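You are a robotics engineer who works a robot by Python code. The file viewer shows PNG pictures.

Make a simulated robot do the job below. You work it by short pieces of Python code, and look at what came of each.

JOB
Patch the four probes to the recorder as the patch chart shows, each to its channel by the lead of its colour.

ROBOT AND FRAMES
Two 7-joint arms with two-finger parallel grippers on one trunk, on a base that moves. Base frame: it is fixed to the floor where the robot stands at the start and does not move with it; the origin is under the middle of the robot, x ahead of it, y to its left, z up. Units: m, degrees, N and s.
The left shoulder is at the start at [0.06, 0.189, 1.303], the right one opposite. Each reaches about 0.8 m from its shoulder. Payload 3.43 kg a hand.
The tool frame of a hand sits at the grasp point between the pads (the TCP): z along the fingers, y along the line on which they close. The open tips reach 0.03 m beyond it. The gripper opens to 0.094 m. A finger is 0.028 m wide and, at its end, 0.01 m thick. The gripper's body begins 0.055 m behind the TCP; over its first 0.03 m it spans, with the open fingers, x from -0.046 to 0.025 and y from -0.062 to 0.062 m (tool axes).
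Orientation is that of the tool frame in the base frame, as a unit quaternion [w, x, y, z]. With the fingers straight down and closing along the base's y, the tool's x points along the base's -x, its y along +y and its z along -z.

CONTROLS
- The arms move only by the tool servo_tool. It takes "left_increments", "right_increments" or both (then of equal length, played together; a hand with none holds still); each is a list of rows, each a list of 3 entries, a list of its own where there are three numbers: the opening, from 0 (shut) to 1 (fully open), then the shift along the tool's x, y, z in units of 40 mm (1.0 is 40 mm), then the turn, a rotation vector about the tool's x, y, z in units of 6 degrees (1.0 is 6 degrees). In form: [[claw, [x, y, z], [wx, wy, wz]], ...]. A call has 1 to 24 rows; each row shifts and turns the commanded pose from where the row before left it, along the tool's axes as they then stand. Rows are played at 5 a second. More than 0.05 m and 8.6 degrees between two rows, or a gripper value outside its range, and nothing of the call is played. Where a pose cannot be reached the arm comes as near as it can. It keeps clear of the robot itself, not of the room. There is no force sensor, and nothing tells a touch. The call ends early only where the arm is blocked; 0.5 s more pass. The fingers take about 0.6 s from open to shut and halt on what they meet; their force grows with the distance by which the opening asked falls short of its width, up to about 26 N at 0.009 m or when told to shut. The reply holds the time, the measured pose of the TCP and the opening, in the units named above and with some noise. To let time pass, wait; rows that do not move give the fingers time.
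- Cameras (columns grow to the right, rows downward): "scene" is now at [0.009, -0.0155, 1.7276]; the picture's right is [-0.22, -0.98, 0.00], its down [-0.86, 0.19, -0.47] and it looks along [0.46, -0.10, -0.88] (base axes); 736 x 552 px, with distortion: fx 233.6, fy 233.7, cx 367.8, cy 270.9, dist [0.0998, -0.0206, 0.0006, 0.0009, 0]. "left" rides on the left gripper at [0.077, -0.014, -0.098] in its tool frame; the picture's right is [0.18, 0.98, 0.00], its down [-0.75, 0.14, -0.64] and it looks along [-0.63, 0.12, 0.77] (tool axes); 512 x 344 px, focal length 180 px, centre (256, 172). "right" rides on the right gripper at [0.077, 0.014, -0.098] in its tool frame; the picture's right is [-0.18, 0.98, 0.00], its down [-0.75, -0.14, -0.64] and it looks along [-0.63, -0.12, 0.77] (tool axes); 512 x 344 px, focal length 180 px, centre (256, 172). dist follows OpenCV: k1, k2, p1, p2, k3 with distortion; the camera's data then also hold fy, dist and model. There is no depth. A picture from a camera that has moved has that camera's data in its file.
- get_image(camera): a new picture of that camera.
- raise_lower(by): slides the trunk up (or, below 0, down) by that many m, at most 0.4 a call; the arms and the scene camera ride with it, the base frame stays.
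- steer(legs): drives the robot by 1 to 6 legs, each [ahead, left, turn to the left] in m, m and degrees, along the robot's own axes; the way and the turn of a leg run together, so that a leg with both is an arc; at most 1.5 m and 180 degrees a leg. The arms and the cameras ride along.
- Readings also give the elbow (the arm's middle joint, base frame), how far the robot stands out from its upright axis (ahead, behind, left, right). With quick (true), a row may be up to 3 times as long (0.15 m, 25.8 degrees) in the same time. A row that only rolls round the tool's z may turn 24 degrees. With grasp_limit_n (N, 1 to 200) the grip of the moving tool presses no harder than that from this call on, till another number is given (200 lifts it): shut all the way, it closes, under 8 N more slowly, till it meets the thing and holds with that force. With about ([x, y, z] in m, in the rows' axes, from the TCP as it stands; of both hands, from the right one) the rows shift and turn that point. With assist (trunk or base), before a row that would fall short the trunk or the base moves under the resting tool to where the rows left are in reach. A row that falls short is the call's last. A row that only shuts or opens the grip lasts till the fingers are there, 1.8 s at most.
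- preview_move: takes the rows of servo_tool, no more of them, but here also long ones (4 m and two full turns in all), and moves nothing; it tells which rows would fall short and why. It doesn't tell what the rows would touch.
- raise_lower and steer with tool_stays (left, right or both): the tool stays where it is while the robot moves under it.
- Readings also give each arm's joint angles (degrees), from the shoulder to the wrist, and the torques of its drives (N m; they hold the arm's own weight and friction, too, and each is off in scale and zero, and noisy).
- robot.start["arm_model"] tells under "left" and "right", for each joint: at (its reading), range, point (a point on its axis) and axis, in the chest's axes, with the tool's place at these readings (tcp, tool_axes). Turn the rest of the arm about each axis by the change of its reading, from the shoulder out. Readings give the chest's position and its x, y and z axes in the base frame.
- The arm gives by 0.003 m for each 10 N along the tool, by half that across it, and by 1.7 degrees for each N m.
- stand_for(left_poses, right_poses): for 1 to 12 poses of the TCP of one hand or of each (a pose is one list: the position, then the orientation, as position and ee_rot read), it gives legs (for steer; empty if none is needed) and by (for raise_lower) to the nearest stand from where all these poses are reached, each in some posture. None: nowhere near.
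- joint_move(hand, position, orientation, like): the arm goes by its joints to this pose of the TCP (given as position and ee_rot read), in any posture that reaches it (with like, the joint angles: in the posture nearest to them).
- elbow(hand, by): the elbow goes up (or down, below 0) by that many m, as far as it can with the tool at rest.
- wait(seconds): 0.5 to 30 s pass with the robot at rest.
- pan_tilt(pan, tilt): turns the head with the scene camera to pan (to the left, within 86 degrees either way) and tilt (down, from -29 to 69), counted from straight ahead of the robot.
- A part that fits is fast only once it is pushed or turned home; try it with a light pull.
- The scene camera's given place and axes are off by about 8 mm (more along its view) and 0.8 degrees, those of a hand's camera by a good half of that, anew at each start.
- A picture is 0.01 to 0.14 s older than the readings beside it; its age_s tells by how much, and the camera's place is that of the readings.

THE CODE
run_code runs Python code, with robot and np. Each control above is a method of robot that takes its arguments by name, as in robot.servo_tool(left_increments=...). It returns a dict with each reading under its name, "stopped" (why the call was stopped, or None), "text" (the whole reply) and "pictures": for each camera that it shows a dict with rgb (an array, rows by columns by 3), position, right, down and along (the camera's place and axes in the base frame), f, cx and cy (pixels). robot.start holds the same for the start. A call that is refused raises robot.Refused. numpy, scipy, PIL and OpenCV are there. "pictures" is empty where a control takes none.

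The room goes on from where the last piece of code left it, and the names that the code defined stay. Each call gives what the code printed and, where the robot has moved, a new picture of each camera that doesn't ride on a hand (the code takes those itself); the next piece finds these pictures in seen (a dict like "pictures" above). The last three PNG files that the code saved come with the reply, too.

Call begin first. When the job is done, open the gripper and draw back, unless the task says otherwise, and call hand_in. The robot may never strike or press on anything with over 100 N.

Request:
begin()

```text
The code runs in /workdir/runs/start0.
clock: 0.0
left_position: [0.3381, 0.0875, 1.187]
left_ee_rot: [0.0, 0.0, 1.0, -0.001]
left_opening: 0.0939
left_joint angles: [-19.8, 5.2, 18.3, 120.8, 0.1, 35.5, 19.7]
left_joint torques: [-0.41, -8.27, -7.95, -3.88, -0.09, 0.02, 0.0]
left_elbow: [0.1645, 0.1536, 1.5914]
right_position: [0.3225, -0.1358, 1.2608]
right_ee_rot: [0.0, 0.0, 1.0, 0.0]
right_opening: 0.0938
right_joint angles: [-11.5, -2.5, 7.0, 126.5, 0.0, 49.1, 11.5]
right_joint torques: [-0.62, -7.03, -6.18, -5.07, -0.06, 0.07, -0.01]
right_elbow: [0.0977, -0.1828, 1.6195]
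trunk travel left (down, up): [-0.875, 0.115]
robot x, y, heading: [0.0016, 0.0, 0.1]
stands out: [0.391, 0.23, 0.273, 0.266]
chest position: [0.0014, 0.0001, 1.3026]
chest axes: [[1.0, 0.0, -0.0008], [0.0, 1.0, 0.0001], [0.0008, -0.0001, 1.0]]
head pan, tilt: [-12.7, 61.9]
at 0 s; pictures: scene
```

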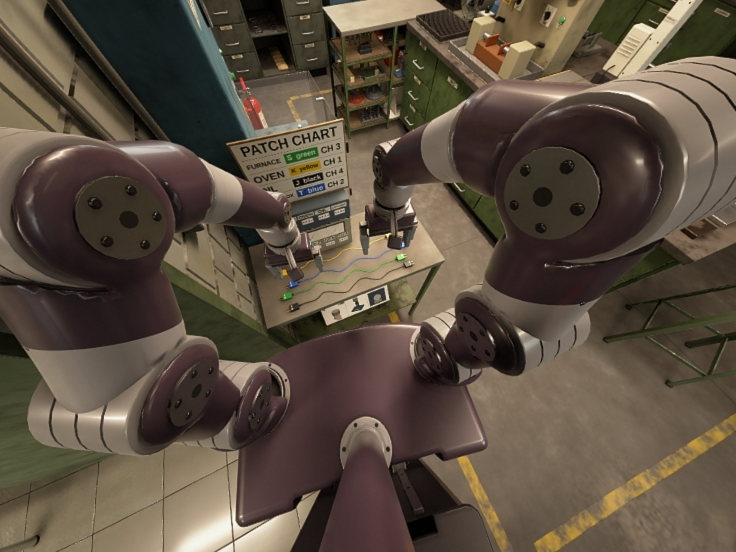

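```python
from PIL import Image
import cv2, json
print(robot.start.keys())
print(robot.start['arm_model'])
def save(p,name,scale=1):
    im=Image.fromarray(p['rgb'].astype(np.uint8))
    if scale!=1: im=im.resize((int(im.width*scale),int(im.height*scale)),Image.LANCZOS)
    im.save(name)
for c in ['left','right']:
    r=robot.get_image(camera=c)
    p=r['pictures'][c]
    print({k:v for k,v in p.items() if k!='rgb'})
    save(p,c+'.png',2)
print(r['text'])
p=robot.start['pictures']['scene']
Image.fromarray(p['rgb'][110:350,210:470]).resize((1300,1200),Image.LANCZOS).save('sc.png')
```

```text
dict_keys(['stopped', 'text', 'clock', 'left_position', 'left_ee_rot', 'left_opening', 'left_joint angles', 'left_joint torques', 'left_elbow', 'right_position', 'right_ee_rot', 'right_opening', 'right_joint angles', 'right_joint torques', 'right_elbow', 'trunk travel left (down, up)', 'robot x, y, heading', 'stands out', 'chest position', 'chest axes', 'head pan, tilt', 'pictures', 'arm_model'])
{'left': {'at': [-19.84, 5.25, 18.3, 120.85, 0.09, 35.52, 19.75], 'range': [[-129.0, 129.0], [-18.0, 155.0], [-26.0, 95.0], [2.0, 147.0], [-164.0, 164.0], [-115.0, 55.0], [-172.0, 172.0]], 'point': [[0.0591, 0.189, -0.0996], [0.059, 0.189, 0.0004], [0.0725, 0.1841, 0.1585], [0.162, 0.1518, 0.2903], [0.236, 0.1252, 0.2402], [0.3368, 0.0888, 0.0907], [0.3369, 0.0887, 0.0207]], 'axis': [[-0.0008, 0.0001, 1.0], [0.3393, 0.9407, 0.0001], [0.3393, 0.9407, 0.0001], [0.3393, 0.9407, 0.0001], [-0.5483, 0.1977, 0.8126], [0.3382, 0.9411, -0.0008], [-0.0019, 0.0015, 1.0]], 'slides': [False, False, False, False, False, False, False], 'tcp': [0.3372, 0.0885, -0.1143], 'tool_axes': [[-1.0, 0.0003, -0.0019], [0.0003, 1.0, -0.0015], [0.0019, -0.0015, -1.0]]}, 'right': {'at': [-11.48, -2.51, 6.98, 126.47, 0.0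, 49.06, 11.47], 'range': [[-129.0, 129.0], [-18.0, 155.0], [-26.0, 95.0], [2.0, 147.0], [-164.0, 164.0], [-115.0, 55.0], [-172.0, 172.0]], 'point': [[0.0591, -0.1887, -0.0995], [0.059, -0.1886, 0.0005], [0.0521, -0.19, 0.1591], [0.0979, -0.1806, 0.3147], [0.1843, -0.1631, 0.2842], [0.3206, -0.1355, 0.1638], [0.3206, -0.1355, 0.0938]], 'axis': [[0.0008, -0.0001, -1.0], [-0.199, 0.98, -0.0003], [-0.199, 0.98, -0.0003], [-0.199, 0.98, -0.0003], [0.7408, 0.1502, -0.6547], [-0.199, 0.98, -0.0003], [0.0007, -0.0002, -1.0]], 'slides': [False, False, False, False, False, False, False], 'tcp': [0.3207, -0.1355, -0.0412], 'tool_axes': [[-1.0, -0.0001, -0.0007], [-0.0001, 1.0, -0.0002], [0.0007, -0.0002, -1.0]]}}
{'position': array([0.2623, 0.0738, 1.2854]), 'right': array([-0.1835,  0.9831, -0.0032]), 'down': array([0.7521, 0.1425, 0.6434]), 'along': array([ 0.6329,  0.1156, -0.7655]), 'f': 180.3, 'cx': 256.0, 'cy': 172.0, 'age_s': 0.051}
{'position': array([ 0.2454, -0.1222,  1.3595]), 'right': array([ 1.855e-01,  9.826e-01, -4.000e-04]), 'down': array([ 0.7533, -0.1419,  0.6421]), 'along': array([ 0.6309, -0.1194, -0.7666]), 'f': 180.3, 'cx': 256.0, 'cy': 172.0, 'age_s': 0.041}
taken
at 0 s; pictures: left.png, right.png, sc.png
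```

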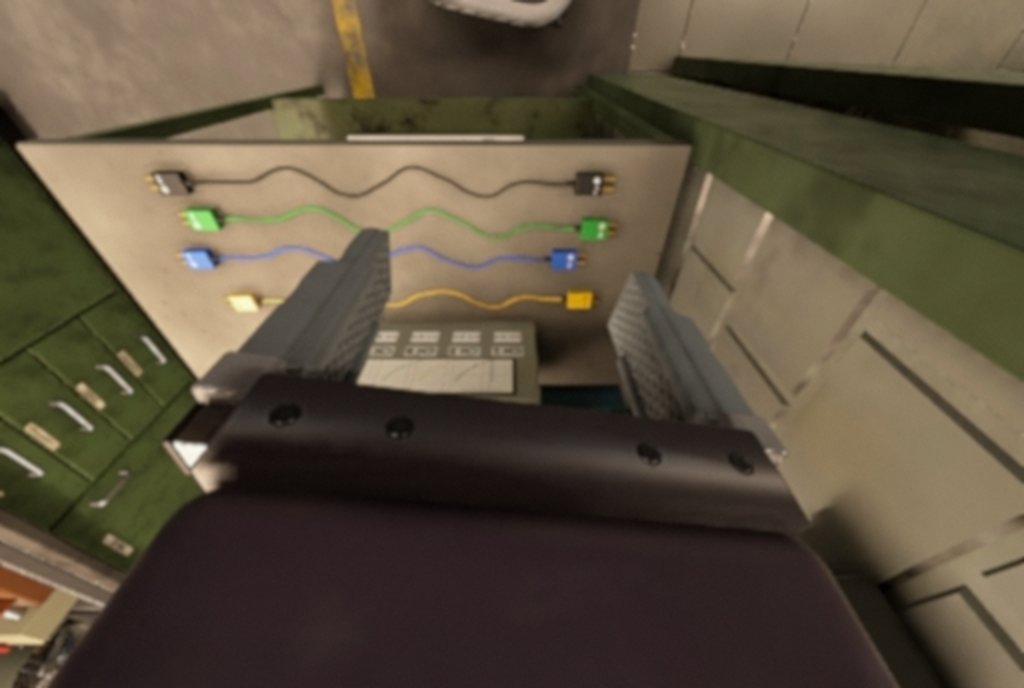

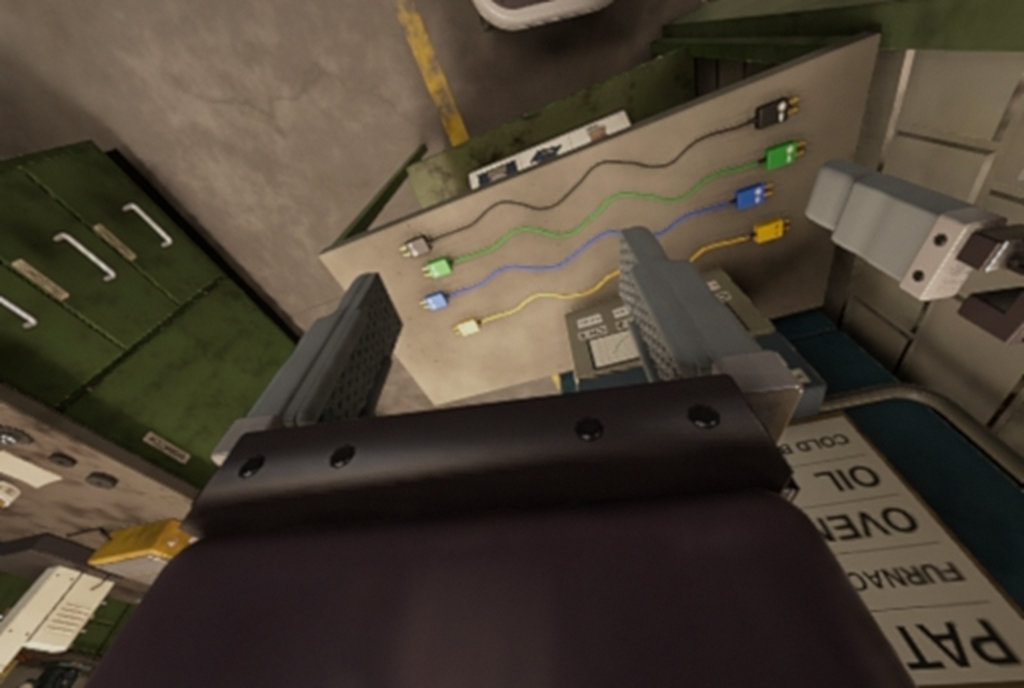

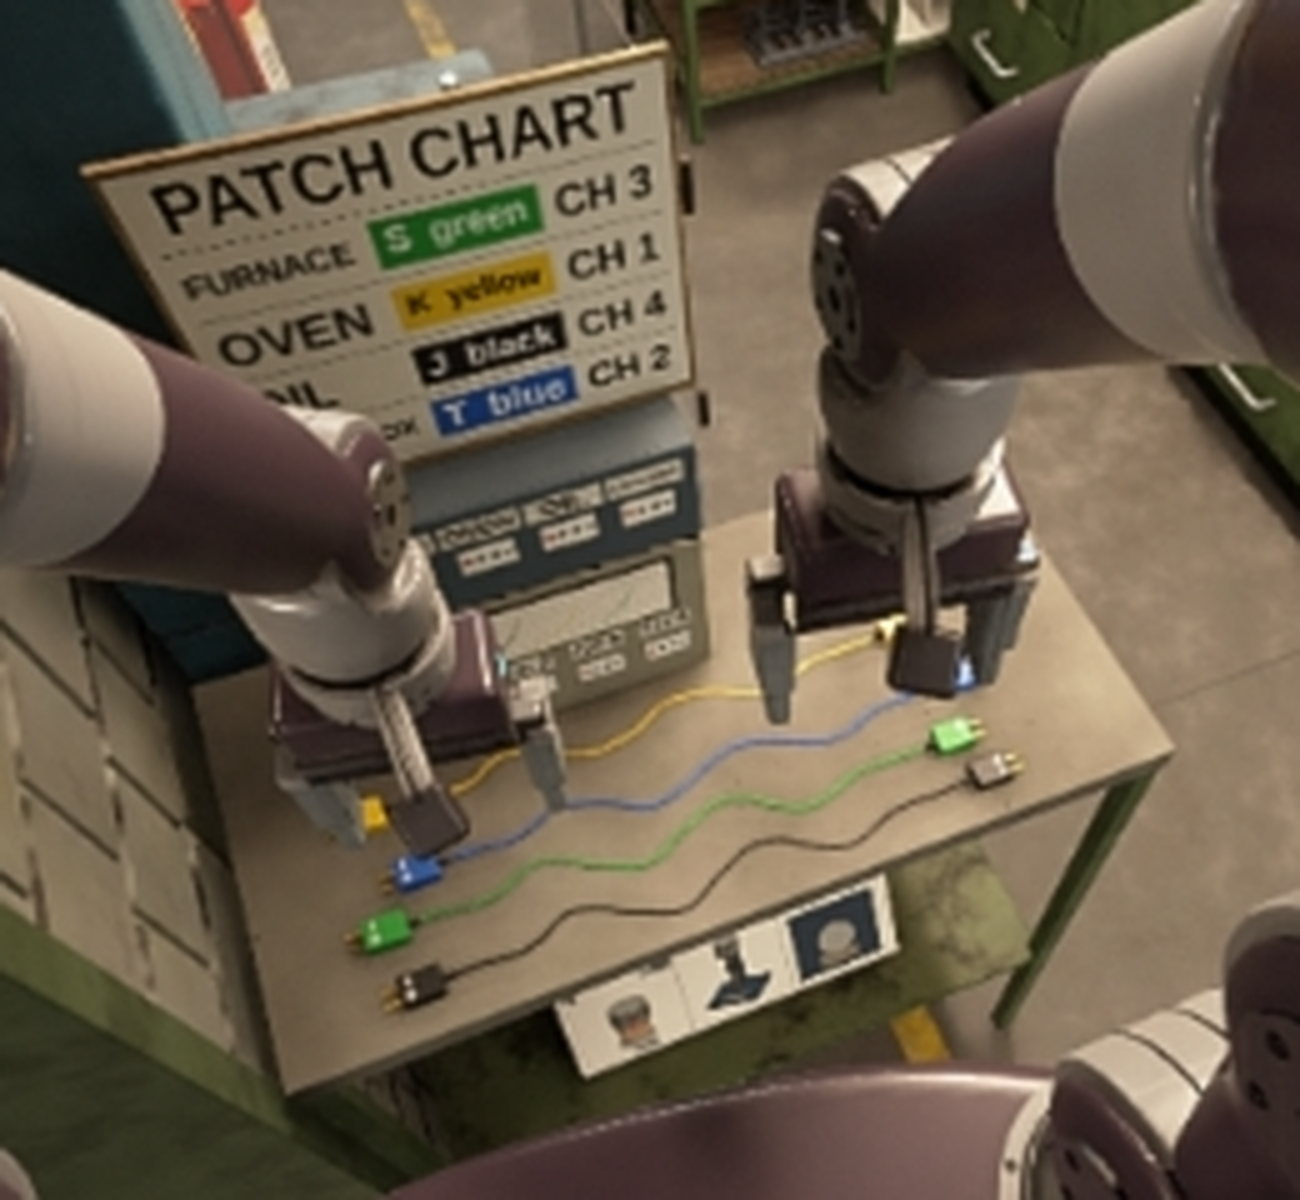

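```python
from scipy.spatial.transform import Rotation as Rot
np.set_printoptions(precision=4,suppress=True,linewidth=160)
PL=robot.get_image(camera='left')['pictures']['left']; PR=robot.get_image(camera='right')['pictures']['right']
PS=robot.get_image(camera='scene')['pictures']['scene']
print({k:v for k,v in PS.items() if k!='rgb'})
def ray(p,u,v):
    if 'dist' in p:
        K=np.array([[p['f'],0,p['cx']],[0,p.get('fy',p['f']),p['cy']],[0,0,1]])
        x,y=cv2.undistortPointsIter(np.array([[[u,v]]],float),K,np.array(p['dist'],float),None,None,(3,100,1e-9))[0,0]
    else:
        x=(u-p['cx'])/p['f']; y=(v-p['cy'])/p['f']
    d=np.array(p['along'])+x*np.array(p['right'])+y*np.array(p['down'])
    return np.array(p['position'],float),d/np.linalg.norm(d)
def proj(p,X):
    X=np.atleast_2d(X)-np.array(p['position'])
    z=X@np.array(p['along']); x=X@np.array(p['right'])/z; y=X@np.array(p['down'])/z
    if 'dist' in p:
        k1,k2,p1,p2,k3=p['dist']; r2=x*x+y*y; k=1+k1*r2+k2*r2**2+k3*r2**3
        x,y=x*k+2*p1*x*y+p2*(r2+2*x*x), y*k+p1*(r2+2*y*y)+2*p2*x*y
    return np.stack([p['cx']+p['f']*x,p['cy']+p.get('fy',p['f'])*y],-1).squeeze()
def tri(obs):
    A=np.zeros((3,3));b=np.zeros(3)
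    for p,u,v in obs:
        o,d=ray(p,u,v); M=np.eye(3)-np.outer(d,d); A+=M;b+=M@o
    X=np.linalg.solve(A,b)
    return X,[np.round(proj(p,X)-[u,v],1) for p,u,v in obs]
def onz(p,u,v,z):
    o,d=ray(p,u,v); return o+d*(z-o[2])/d[2]
def onplane(p,u,v,P,n):
    o,d=ray(p,u,v); return o+d*((P-o)@n)/(d@n)
def S(u,v): return (PS,210+u/5-.5,110+v/5-.5)
def L(u,v): return (PL,u/2-.5,v/2-.5)
def R(u,v): return (PR,u/2-.5,v/2-.5)
for n,o in dict(blkL=[L(590,183),R(772,113),S(420,986)],grnL=[L(595,229),R(782,156),S(386,932)],bluL=[L(565,260),R(750,197),S(416,872)],yelL=[L(580,300),R(768,232)],
  blkR=[L(170,183),R(417,246),S(990,770)],grnR=[L(202,220),R(438,268),S(953,735)],bluR=[L(199,259),R(435,301)],yelR=[L(243,302),R(468,327)],
  tabFL=[L(690,145),R(879,35),S(287,1093)],tabFR=[L(18,143),R(321,255),S(1173,750)]).items():
    print(n,*tri(o))
```

```text
{'position': array([ 0.009 , -0.0155,  1.7276]), 'right': array([-0.2203, -0.9754,  0.    ]), 'down': array([-0.8608,  0.1944, -0.4703]), 'along': array([ 0.4587, -0.1036, -0.8825]), 'f': 233.6, 'cx': 367.8, 'cy': 270.9, 'fy': 233.7, 'dist': array([ 0.0998, -0.0206,  0.0006,  0.0009,  0.    ]), 'model': 'radial', 'age_s': 0.039}
blkL [0.3797 0.1963 0.8152] [array([1.9, 1.9]), array([1.9, 1.9]), array([2.9, 1.7])]
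grnL [0.4362 0.2232 0.8109] [array([1.8, 1.7]), array([0.8, 1.6]), array([2.3, 1.5])]
bluL [0.4919 0.1984 0.8002] [array([1.8, 1.2]), array([0.7, 1.7]), array([2.2, 1.4])]
yelL [0.5466 0.232  0.807 ] [array([ 0. , -0.3]), array([0.1, 0.3])]
blkR [ 0.4588 -0.3012  0.8432] [array([-1.9, -0.7]), array([3.5, 2. ]), array([1.7, 1.2])]
grnR [ 0.5017 -0.2822  0.8397] [array([-1.2, -0.4]), array([3.4, 1.8]), array([1.9, 1.2])]
bluR [ 0.5751 -0.327   0.81  ] [array([-0.3, -1.7]), array([0.4, 1.2])]
yelR [ 0.6387 -0.2823  0.8151] [array([-0.2, -1.2]), array([0.3, 0.9])]
tabFL [0.321  0.3041 0.8029] [array([1.9, 2.8]), array([1.4, 1.3]), array([2.9, 1.7])]
tabFR [ 0.4494 -0.4634  0.831 ] [array([-2.8, -0.8]), array([2.7, 1.9]), array([0.9, 1.3])]
at 0 s; pictures: none, as the robot has not moved
```

```python
for n,o in dict(recBL=L(537,322),recBR=R(566,315),recBR2=S(710,668),tabBL=L(620,385),tabBR=R(435,405)).items():
    print(n,onz(*o,0.81))
print('chart?',tri([R(840,415),S(215,505)]))
def q2R(q): return Rot.from_quat([q[1],q[2],q[3],q[0]]).as_matrix()
def R2q(M):
    q=Rot.from_matrix(M).as_quat(); return [float(q[3]),float(q[0]),float(q[1]),float(q[2])]
ST=dict(robot.start)
def upd(r):
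    for k,v in r.items():
        if k not in('pictures',): ST[k]=v
    return r
def pose(h): return np.array(ST[h+'_position'],float),q2R(ST[h+'_ee_rot'])
r=robot.get_image(camera='left'); print(r.keys())
print(robot.preview_move(right_increments=[[1,[0,0,0],[0,0,0]]]))
```

```text
recBL [0.5998 0.1751 0.81  ]
recBR [ 0.6444 -0.0975  0.81  ]
recBR2 [ 0.6487 -0.0807  0.81  ]
tabBL [0.715  0.3632 0.81  ]
tabBR [ 0.8419 -0.4184  0.81  ]
chart? (array([0.7496, 0.2804, 1.0109]), [array([ 0.7, -1.8]), array([ 0.3, -1.5])])
dict_keys(['stopped', 'text', 'taken', 'pictures'])
{'stopped': None, 'text': 'every row is in reach', 'every row is in reach': '', 'pictures': {}}
at 0 s; pictures: scene
```

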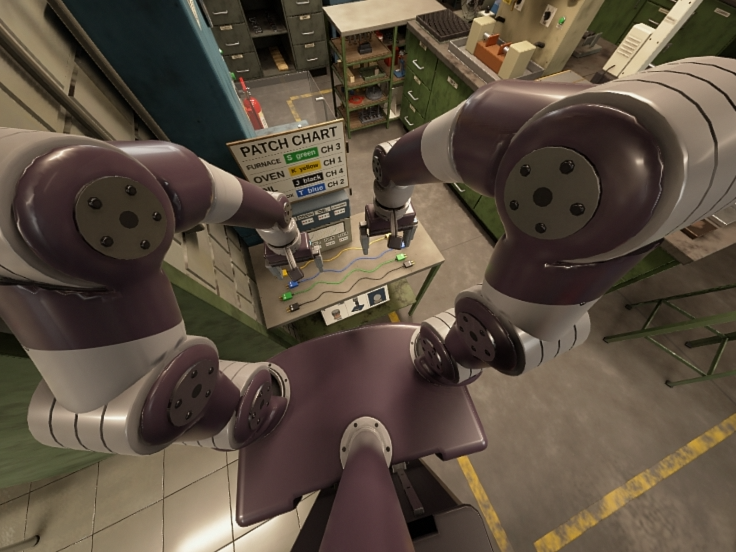

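```python
from scipy.spatial.transform import Slerp
YAW=9.5
def ori(pitch,yaw=None,roll=0):
    if yaw is None: yaw=YAW
    R0=np.diag([-1.,1,-1])
    return Rot.from_euler('z',yaw,degrees=True).as_matrix()@Rot.from_euler('y',-pitch,degrees=True).as_matrix()@R0@Rot.from_euler('z',roll,degrees=True).as_matrix()
GRIP={'left':1.0,'right':1.0}
def rows_to(p0,R0,p1,R1,g,step=0.03,astep=6.0,nmin=1):
    d=np.linalg.norm(p1-p0); rv=Rot.from_matrix(R0.T@R1).as_rotvec(); a=np.degrees(np.linalg.norm(rv))
    n=int(max(nmin,np.ceil(d/step),np.ceil(a/astep)))
    rows=[];Rc=R0.copy()
    for i in range(n):
        dp=Rc.T@((p1-p0)/n)
        rows.append([float(g),[float(x) for x in dp/0.04],[float(x) for x in np.degrees(rv/n)/6]])
        Rc=Rc@Rot.from_rotvec(rv/n).as_matrix()
    return rows
def move(h,p=None,Rm=None,g=None,step=0.03,astep=6.0,nmin=1,verbose=True,**kw):
    p0,R0=pose(h)
    p1=p0 if p is None else np.array(p,float); R1=R0 if Rm is None else Rm
    if g is not None: GRIP[h]=g
    rows=rows_to(p0,R0,p1,R1,GRIP[h],step,astep,nmin)
    for i in range(0,len(rows),24):
        r=upd(robot.servo_tool(**{h+'_increments':rows[i:i+24]},**kw))
        if r['stopped']: print('STOPPED',r['stopped']); break
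    pm,Rmm=pose(h)
    if verbose: print(h,'at',pm,'err mm',np.round((pm-p1)*1000,1),'deg',np.round(np.degrees(Rot.from_matrix(Rmm@R1.T).as_rotvec()),2),'open',ST[h+'_opening'],'q',ST[h+'_joint angles'])
    return r
def prev(h,p,Rm):
    p0,R0=pose(h); rows=rows_to(p0,R0,np.array(p,float),Rm,GRIP[h],0.05,8)
    if len(rows)>24: rows=rows_to(p0,R0,np.array(p,float),Rm,GRIP[h],10,1000,24)
    return robot.preview_move(**{h+'_increments':rows})['text']
def snap(c,name=None,scale=2):
    p=robot.get_image(camera=c)['pictures'][c]
    if name: save(p,name,scale)
    return p
r=upd(robot.raise_lower(by=-0.12)); print(r['text'])
print(prev('right',[0.47,-0.06,0.97],ori(35)))
```

```text
clock: 2.0
left_position: [0.3395, 0.0879, 1.0687]
left_ee_rot: [0.0, 0.0, 1.0, -0.001]
left_opening: 0.0939
left_joint angles: [-19.8, 5.5, 18.0, 121.1, 0.1, 35.5, 19.7]
left_joint torques: [-0.36, -7.88, -7.6, -3.95, -0.1, -0.07, 0.0]
left_elbow: [0.1642, 0.1526, 1.4752]
right_position: [0.3226, -0.135, 1.141]
right_ee_rot: [0.0, 0.0, 1.0, 0.0]
right_opening: 0.0938
right_joint angles: [-11.5, -2.7, 7.3, 126.2, 0.0, 49.2, 11.5]
right_joint torques: [-0.6, -6.45, -5.93, -4.81, -0.07, 0.0, -0.01]
right_elbow: [0.0988, -0.1832, 1.4984]
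trunk travel left (down, up): [-0.755, 0.235]
robot x, y, heading: [0.0016, 0.0, 0.1]
stands out: [0.39, 0.23, 0.273, 0.266]
chest position: [-0.0001, 0.0007, 1.1832]
chest axes: [[1.0, 0.0, -0.0006], [0.0, 1.0, 0.0001], [0.0006, -0.0001, 1.0]]
head pan, tilt: [-12.7, 61.9]
every row is in reach
at 2 s; pictures: scene
```

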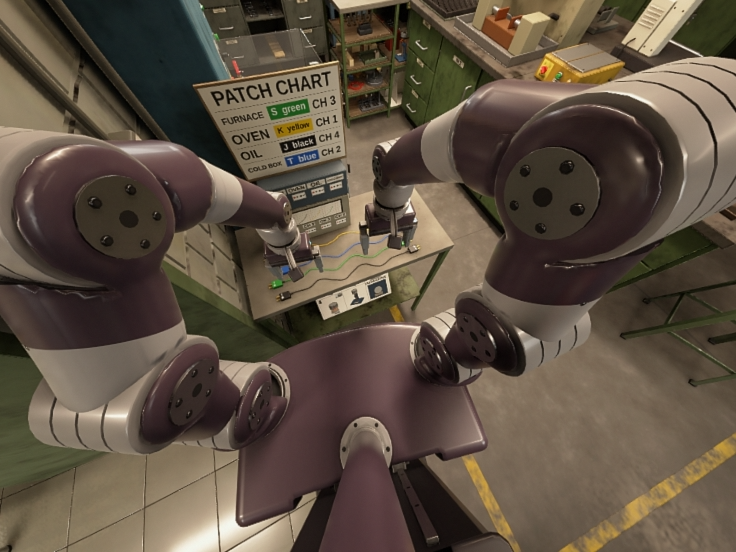

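```python
PS1=seen['scene']
move('left',[0.33,0.19,1.10],ori(0))
move('right',[0.52,-0.03,0.99],ori(45))
P1=snap('right','a.png',2)
PS2=snap('scene')
Image.fromarray(PS2['rgb'][50:340,180:470]).resize((1160,1160),Image.LANCZOS).save('sc.png')
```

```text
left at [0.3297 0.1916 1.0993] err mm [-0.3  1.6 -0.7] deg [-0.01  0.11  0.02] open 0.0939 q [0.4, -2.1, 15.8, 125.5, 0.0, 40.9, 9.0]
right at [ 0.5209 -0.0324  0.9889] err mm [ 0.9 -2.4 -1.1] deg [-0.14  0.3  -0.24] open 0.0938 q [-22.7, -8.4, 93.9, 53.0, -105.1, 9.8, 114.9]
at 6 s; pictures: scene, a.png, sc.png
```

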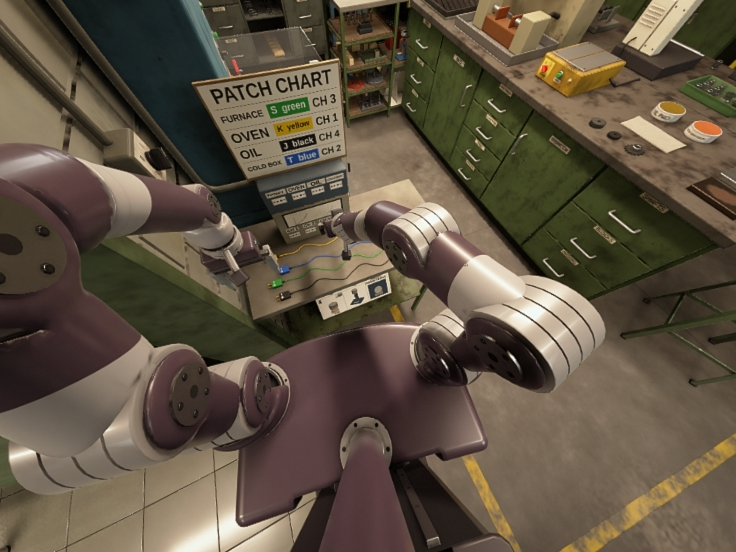

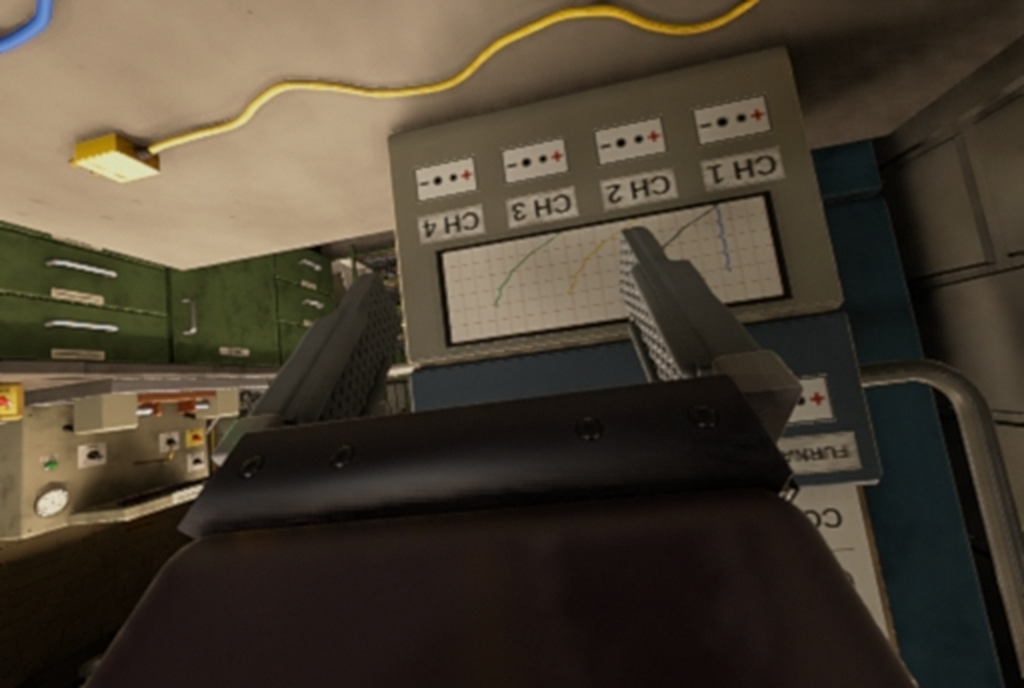

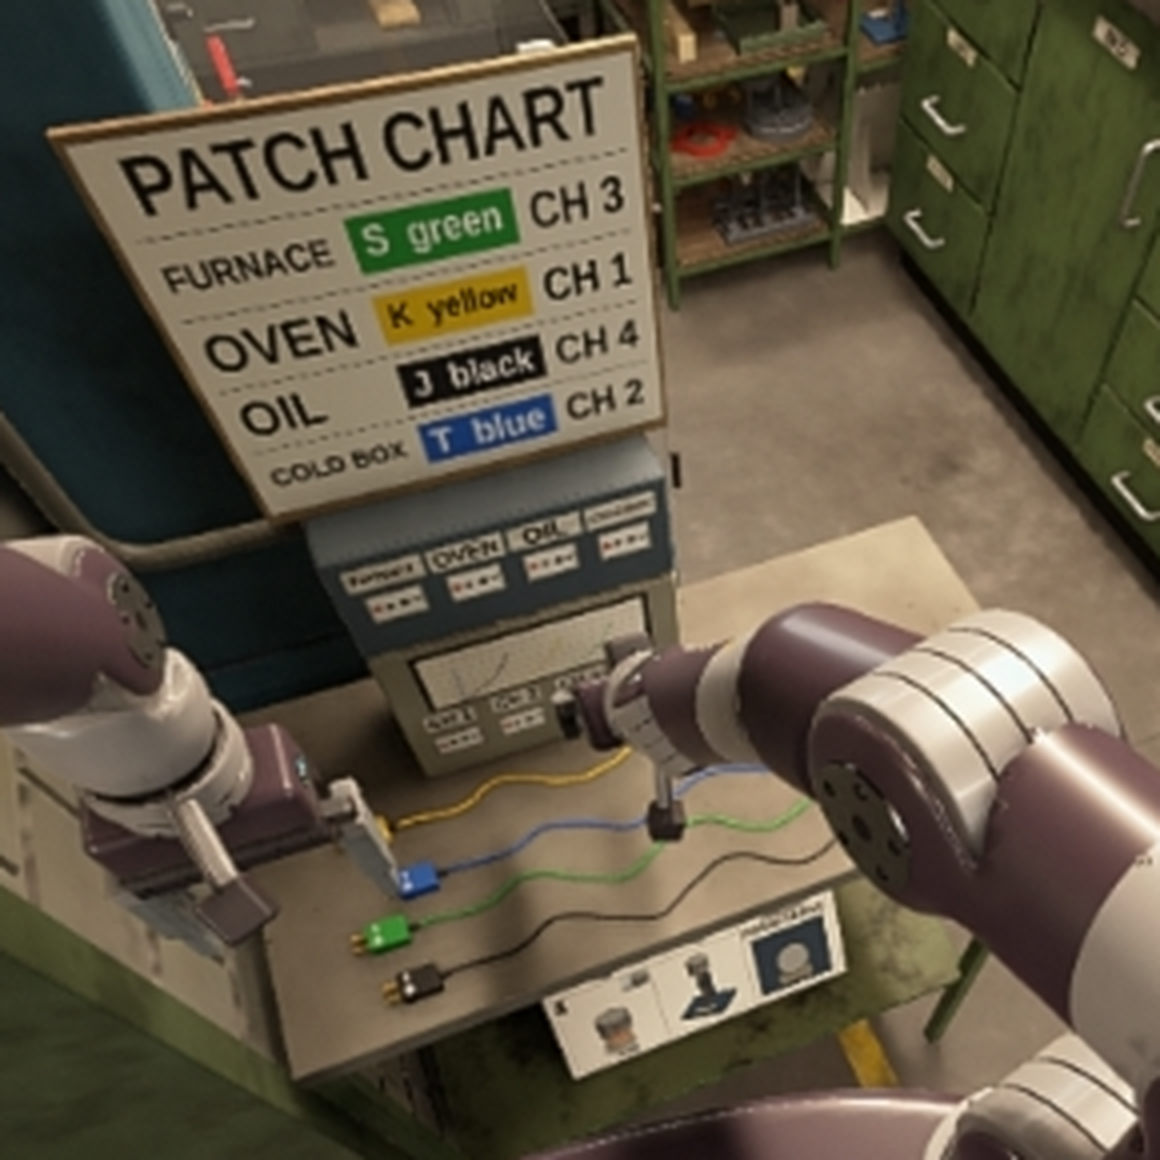

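```python
VIEWS=[]
def view(h,name=None,scale=2):
    r=upd(robot.wait(seconds=0.5))
    p=snap(h,name,scale); p['tcp'],p['R']=pose(h); p['hand']=h
    VIEWS.append(p); return p
P1=view('right')
move('right',[0.53,0.02,1.10],ori(45))
P2=view('right','a.png')
move('right',[0.54,0.03,0.92],ori(35))
P3=view('right','b.png')
for p in (P1,P2,P3):
    print(p['R'].T@(p['position']-p['tcp']),p['R'].T@p['right'],p['R'].T@p['along'])
```

```text
right at [0.5292 0.0211 1.1008] err mm [-0.8  1.1  0.8] deg [-0.13  0.15  0.38] open 0.0938 q [-29.4, 3.6, 48.2, 82.8, -81.8, 14.0, 95.6]
right at [0.5394 0.0301 0.9208] err mm [-0.6  0.1  0.8] deg [-0.09  0.2  -0.5 ] open 0.0938 q [-29.0, 28.5, 59.3, 58.7, -88.3, 11.3, 104.8]
[ 0.0771  0.014  -0.0985] [-0.1833  0.9831 -0.0001] [-0.6292 -0.1173  0.7683]
[ 0.0759  0.0147 -0.0977] [-0.1817  0.9833  0.0017] [-0.6317 -0.118   0.7662]
[ 0.0782  0.015  -0.0989] [-0.1832  0.9831  0.    ] [-0.6318 -0.1178  0.7661]
at 12 s; pictures: scene, a.png, b.png
```

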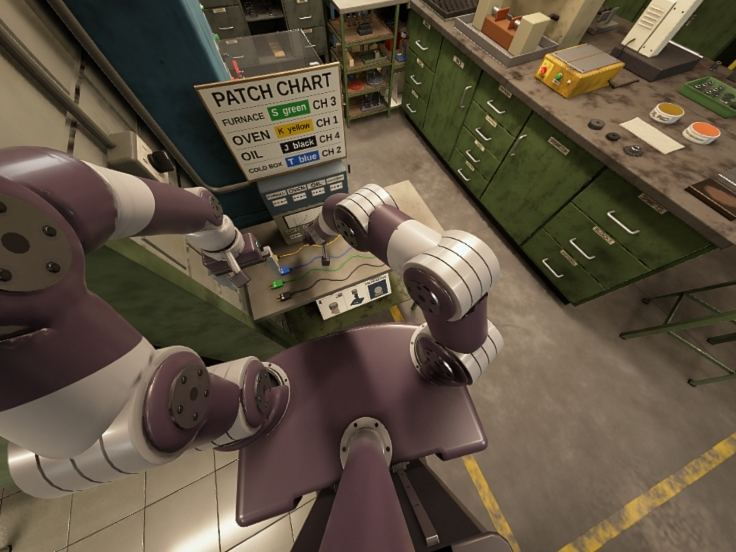

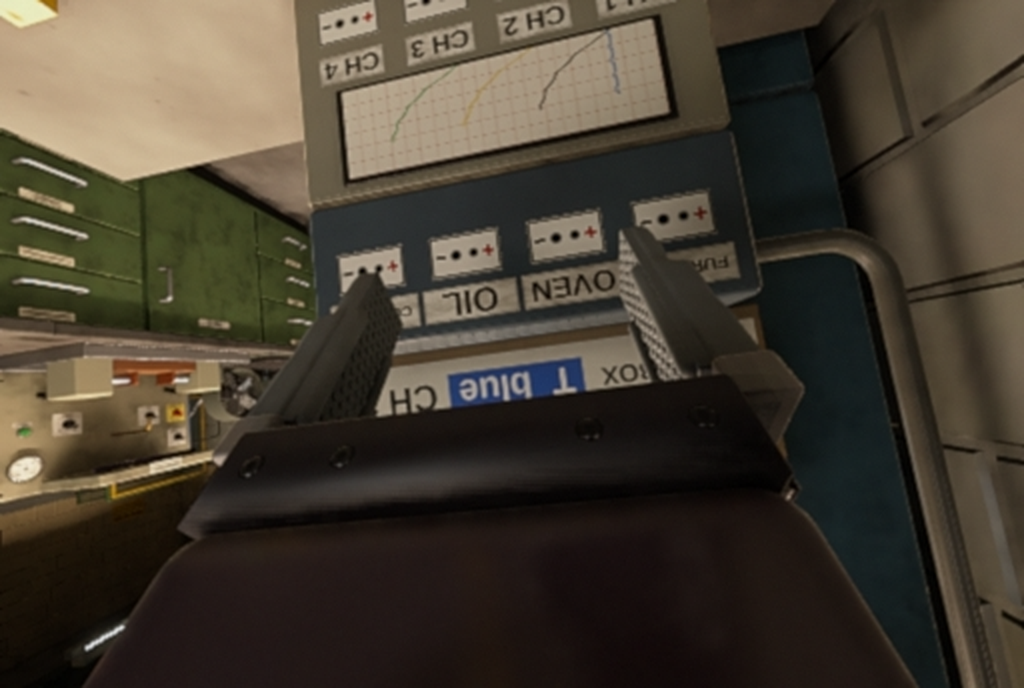

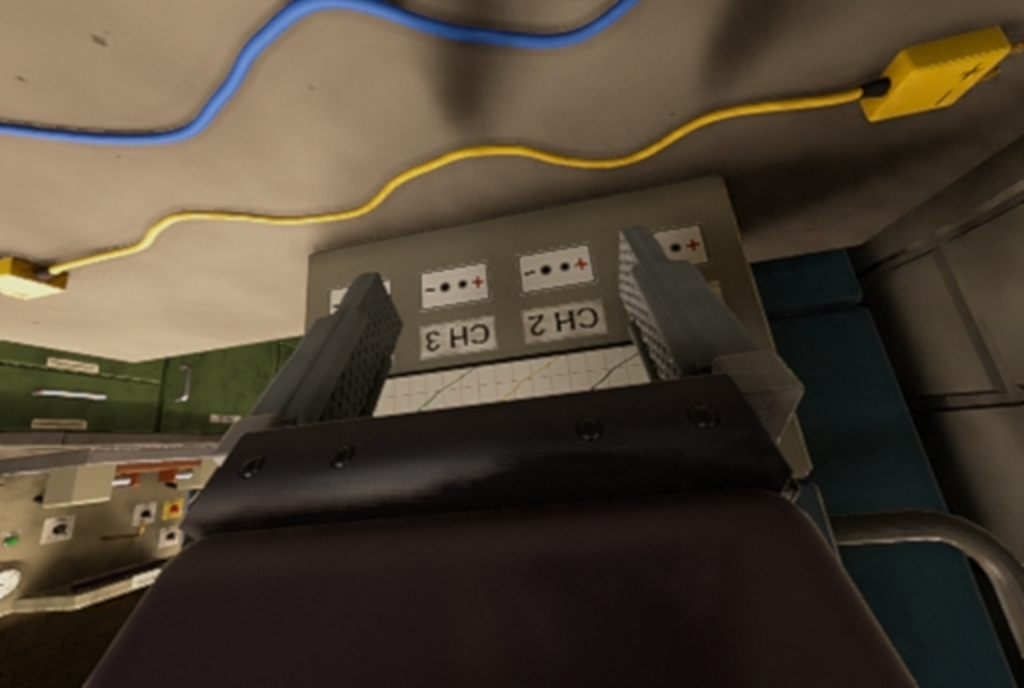

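```python
def O(p,u,v,s=2): return (p,(u+.5)/s-.5,(v+.5)/s-.5)
print(tri([O(P1,621,143),O(P3,546,270)]))
print(tri([O(P1,639,140),O(P3,565,266)]))
print(tri([O(P1,526,162),O(P3,445,288)]))
print(tri([O(P1,543,159),O(P3,463,285)]))
print(tri([O(P1,741,118),O(P3,675,247)]))
print(tri([O(P1,438,180),O(P2,340,23)]))
print('furn+',tri([O(P1,817,398),O(P2,700,213)]))
print('BL',tri([O(P1,786,46),O(P3,722,176)]),'BR',tri([O(P1,390,134),O(P3,310,254)]))
print('TL',tri([O(P1,842,305),O(P2,728,126)]),'TR',tri([O(P1,408,365),O(P2,311,205)]))
print('top TL',tri([O(P1,880,478),O(P2,760,288)]))
rs=[robot.wait(seconds=0.5) for i in range(10)]
print(np.std([r['right_position'] for r in rs],0),np.std([r['right_ee_rot'] for r in rs],0),np.std([r['right_joint angles'] for r in rs],0),np.std([r['right_joint torques'] for r in rs],0))
ps=[snap('right') for i in range(10)]
print(np.std([p['position'] for p in ps],0),np.std([p['along'] for p in ps],0))
print(np.mean([r['right_position'] for r in rs],0))
```

```text
(array([0.6126, 0.058 , 0.8608]), [array([-0.6, -1.2]), array([0.7, 1.2])])
(array([0.6118, 0.0696, 0.8601]), [array([-0.7, -1.5]), array([0.9, 1.5])])
(array([ 0.6206, -0.0036,  0.8622]), [array([-0.5, -1. ]), array([0.6, 0.9])])
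(array([0.6193, 0.0076, 0.8621]), [array([-0.5, -1.1]), array([0.6, 1. ])])
(array([0.6051, 0.1339, 0.8574]), [array([-0.7, -1.2]), array([0.9, 1.1])])
(array([ 0.6291, -0.0631,  0.8647]), [array([-0.2,  0.1]), array([ 0.2, -0.2])])
furn+ (array([0.5952, 0.1367, 1.0367]), [array([-0.3,  0.1]), array([ 0.3, -0.2])])
BL (array([0.6048, 0.1736, 0.8115]), [array([-0.4, -0.9]), array([0.5, 0.8])]) BR (array([ 0.6338, -0.0933,  0.8227]), [array([-0.6, -1.2]), array([0.7, 1.1])])
TL (array([0.5952, 0.1628, 0.9865]), [array([-0.4,  0.1]), array([ 0.3, -0.3])]) TR (array([ 0.6389, -0.0969,  0.9853]), [array([ 0.7, -0.4]), array([-0.7,  0.3])])
top TL (array([0.5933, 0.161 , 1.0835]), [array([-0.2,  0. ]), array([ 0.2, -0.1])])
[0. 0. 0.] [0. 0. 0. 0.] [0. 0. 0. 0. 0. 0. 0.] [0.0349 0.0658 0.0355 0.0233 0.0046 0.0111 0.0098]
[0. 0. 0.] [0. 0. 0.]
[0.5396 0.0301 0.9207]
at 17 s; pictures: scene
```

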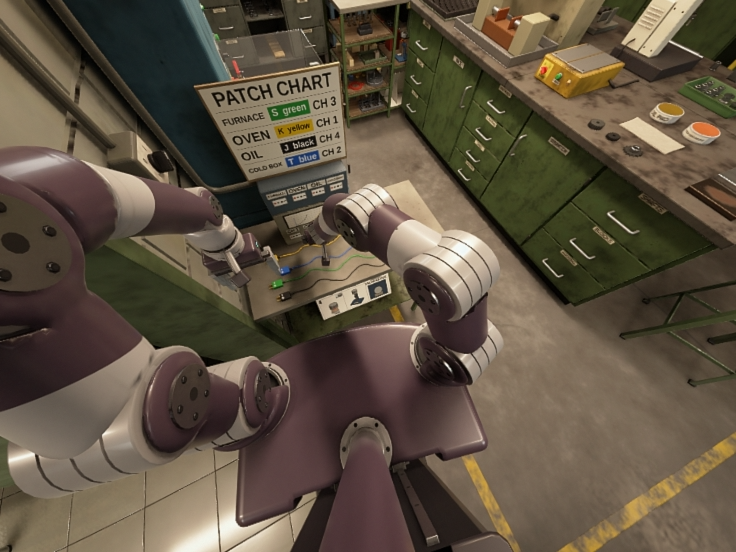

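```python
cal=[([0.53,0.08,0.93],ori(35,20,0)),([0.54,-0.04,0.93],ori(30,-5,0)),([0.52,-0.08,0.96],ori(30,35,0)),([0.47,0.0,1.0],ori(25,9.5,15)),([0.46,0.02,1.06],ori(45,9.5,-20)),
([0.54,-0.04,1.09],ori(30,9.5,0)),([0.53,0.07,1.10],ori(35,25,0)),([0.52,0.03,1.14],ori(25,-10,0)),([0.50,-0.10,1.10],ori(40,35,10)),([0.45,-0.02,1.12],ori(30,9.5,0))]
for p,Rm in cal:
    t=prev('right',p,Rm)
    if 'every row' not in t: print('skip',p,t); continue
    move('right',p,Rm); view('right')
def sheet(ps,name,cols=3,s=1):
    rows=(len(ps)+cols-1)//cols
    W=np.zeros((rows*344,cols*512,3),np.uint8)
    for i,p in enumerate(ps): W[i//cols*344:i//cols*344+344,i%cols*512:i%cols*512+512]=p['rgb'] if isinstance(p,dict) else p
    Image.fromarray(W).save(name)
sheet(VIEWS[3:],'a.png')
```

```text
right at [0.529  0.0817 0.9296] err mm [-1.   1.7 -0.4] deg [ 0.12 -0.08 -0.04] open 0.0938 q [-32.7, 30.2, 55.4, 59.6, -88.6, 7.2, 99.0]
right at [ 0.5401 -0.0404  0.9311] err mm [ 0.1 -0.4  1.1] deg [ 0.15 -0.16  0.42] open 0.0938 q [-22.4, 29.9, 46.3, 73.7, -78.9, 13.3, 102.5]
right at [ 0.5202 -0.0813  0.9634] err mm [ 0.2 -1.3  3.4] deg [-0.01 -0.14 -0.18] open 0.0938 q [-7.5, 18.5, 51.6, 79.5, -103.5, -13.6, 79.8]
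right at [0.4701 0.0014 0.997 ] err mm [ 0.1  1.4 -3. ] deg [-0.11 -0.16 -0.05] open 0.0938 q [-28.4, 29.3, 16.0, 108.0, -71.9, 8.4, 103.8]
right at [0.461  0.0177 1.0596] err mm [ 1.  -2.3 -0.4] deg [-0.11 -0.14  0.05] open 0.0938 q [-35.6, -1.7, 52.9, 96.3, -117.0, 20.5, 117.4]
right at [ 0.5392 -0.0406  1.0899] err mm [-0.8 -0.6 -0.1] deg [ 0.01 -0.03  0.24] open 0.0938 q [-19.2, 35.8, -11.6, 112.9, -20.0, 14.0, 27.7]
right at [0.5296 0.0731 1.0998] err mm [-0.4  3.1 -0.2] deg [ 0.03 -0.08  0.33] open 0.0938 q [-30.2, 38.2, -11.0, 107.3, -16.0, 10.9, 19.8]
right at [0.5198 0.0295 1.1417] err mm [-0.2 -0.5  1.7] deg [-0.04  0.42 -0.24] open 0.0938 q [-31.9, 37.8, -14.1, 98.0, -24.7, 42.2, 58.1]
right at [ 0.5004 -0.0985  1.0978] err mm [ 0.4  1.5 -2.2] deg [-0.09 -0.15  0.03] open 0.0938 q [-2.6, 5.4, 31.4, 105.4, 84.3, 20.2, -99.9]
right at [ 0.4473 -0.0212  1.1195] err mm [-2.7 -1.2 -0.5] deg [0.24 0.14 0.19] open 0.0938 q [-27.4, 7.5, 14.1, 114.8, -30.5, 16.9, 44.9]
at 40 s; pictures: scene, a.png
```

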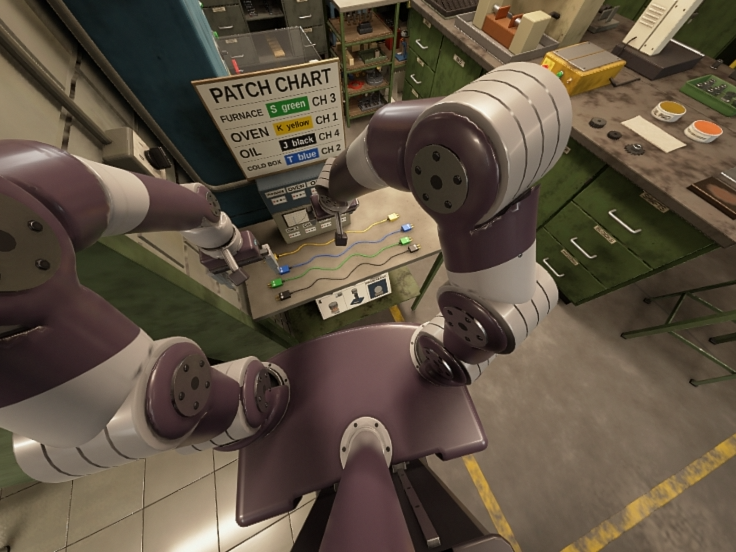

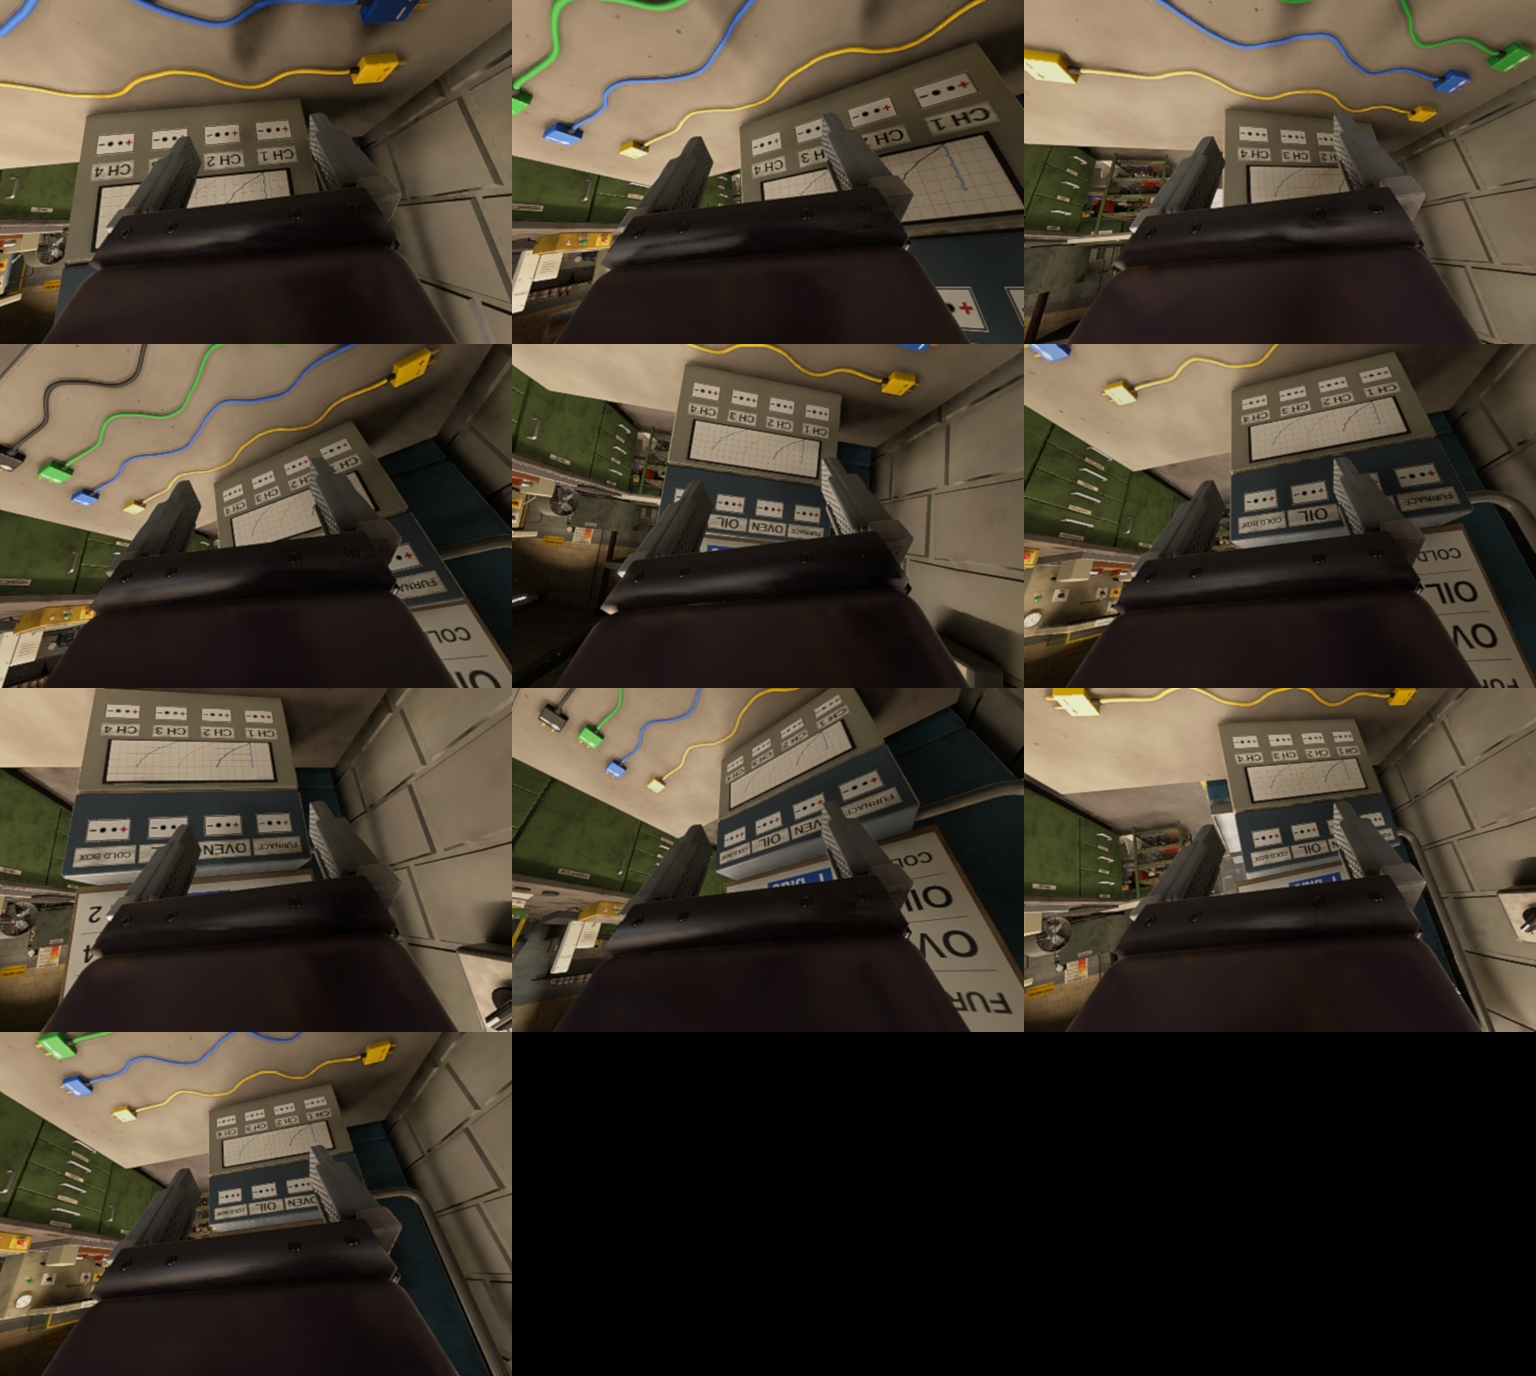

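```python
def axes(yaw):
    c,s=np.cos(np.radians(yaw)),np.sin(np.radians(yaw)); return np.array([c,s,0]),np.array([-s,c,0]),np.array([0,0,1.])
A,B,Z=axes(9.5)
def rect(p,C,ex,ey,w,h,res=0.00025):
    # picture's right = ex, picture's down = ey
    nx,ny=int(round(w/res))//2,int(round(h/res))//2
    xs=np.arange(-nx,nx+1)*res; ys=np.arange(-ny,ny+1)*res
    X=C+xs[None,:,None]*ex+ys[:,None,None]*ey
    uv=proj(p,X.reshape(-1,3)).reshape(len(ys),len(xs),2).astype(np.float32)
    return cv2.remap(p['rgb'],uv[...,0],uv[...,1],cv2.INTER_CUBIC)
F0=np.array([0.612,0.064,0.8605])
SK={}
for i in range(4):
    SK['CH%d'%(i+1)]=F0+B*0.062*(1-i)
    SK[['FURNACE','OVEN','OIL','COLD'][i]]=F0+B*0.062*(1-i)+Z*0.176
ims=[rect(p,F0-B*0.031+Z*0.09,-B,-Z,0.3,0.3,0.0006) for p in (VIEWS[0],VIEWS[7],VIEWS[9])]
Image.fromarray(np.hstack(ims)).save('a.png')
Image.fromarray(np.hstack([rect(P3,SK['CH2'],-B,-Z,0.06,0.04,0.0001),rect(VIEWS[4],SK['CH1'],-B,-Z,0.06,0.04,0.0001)])).save('b.png')
```

```text
at 40 s; pictures: a.png, b.png
```

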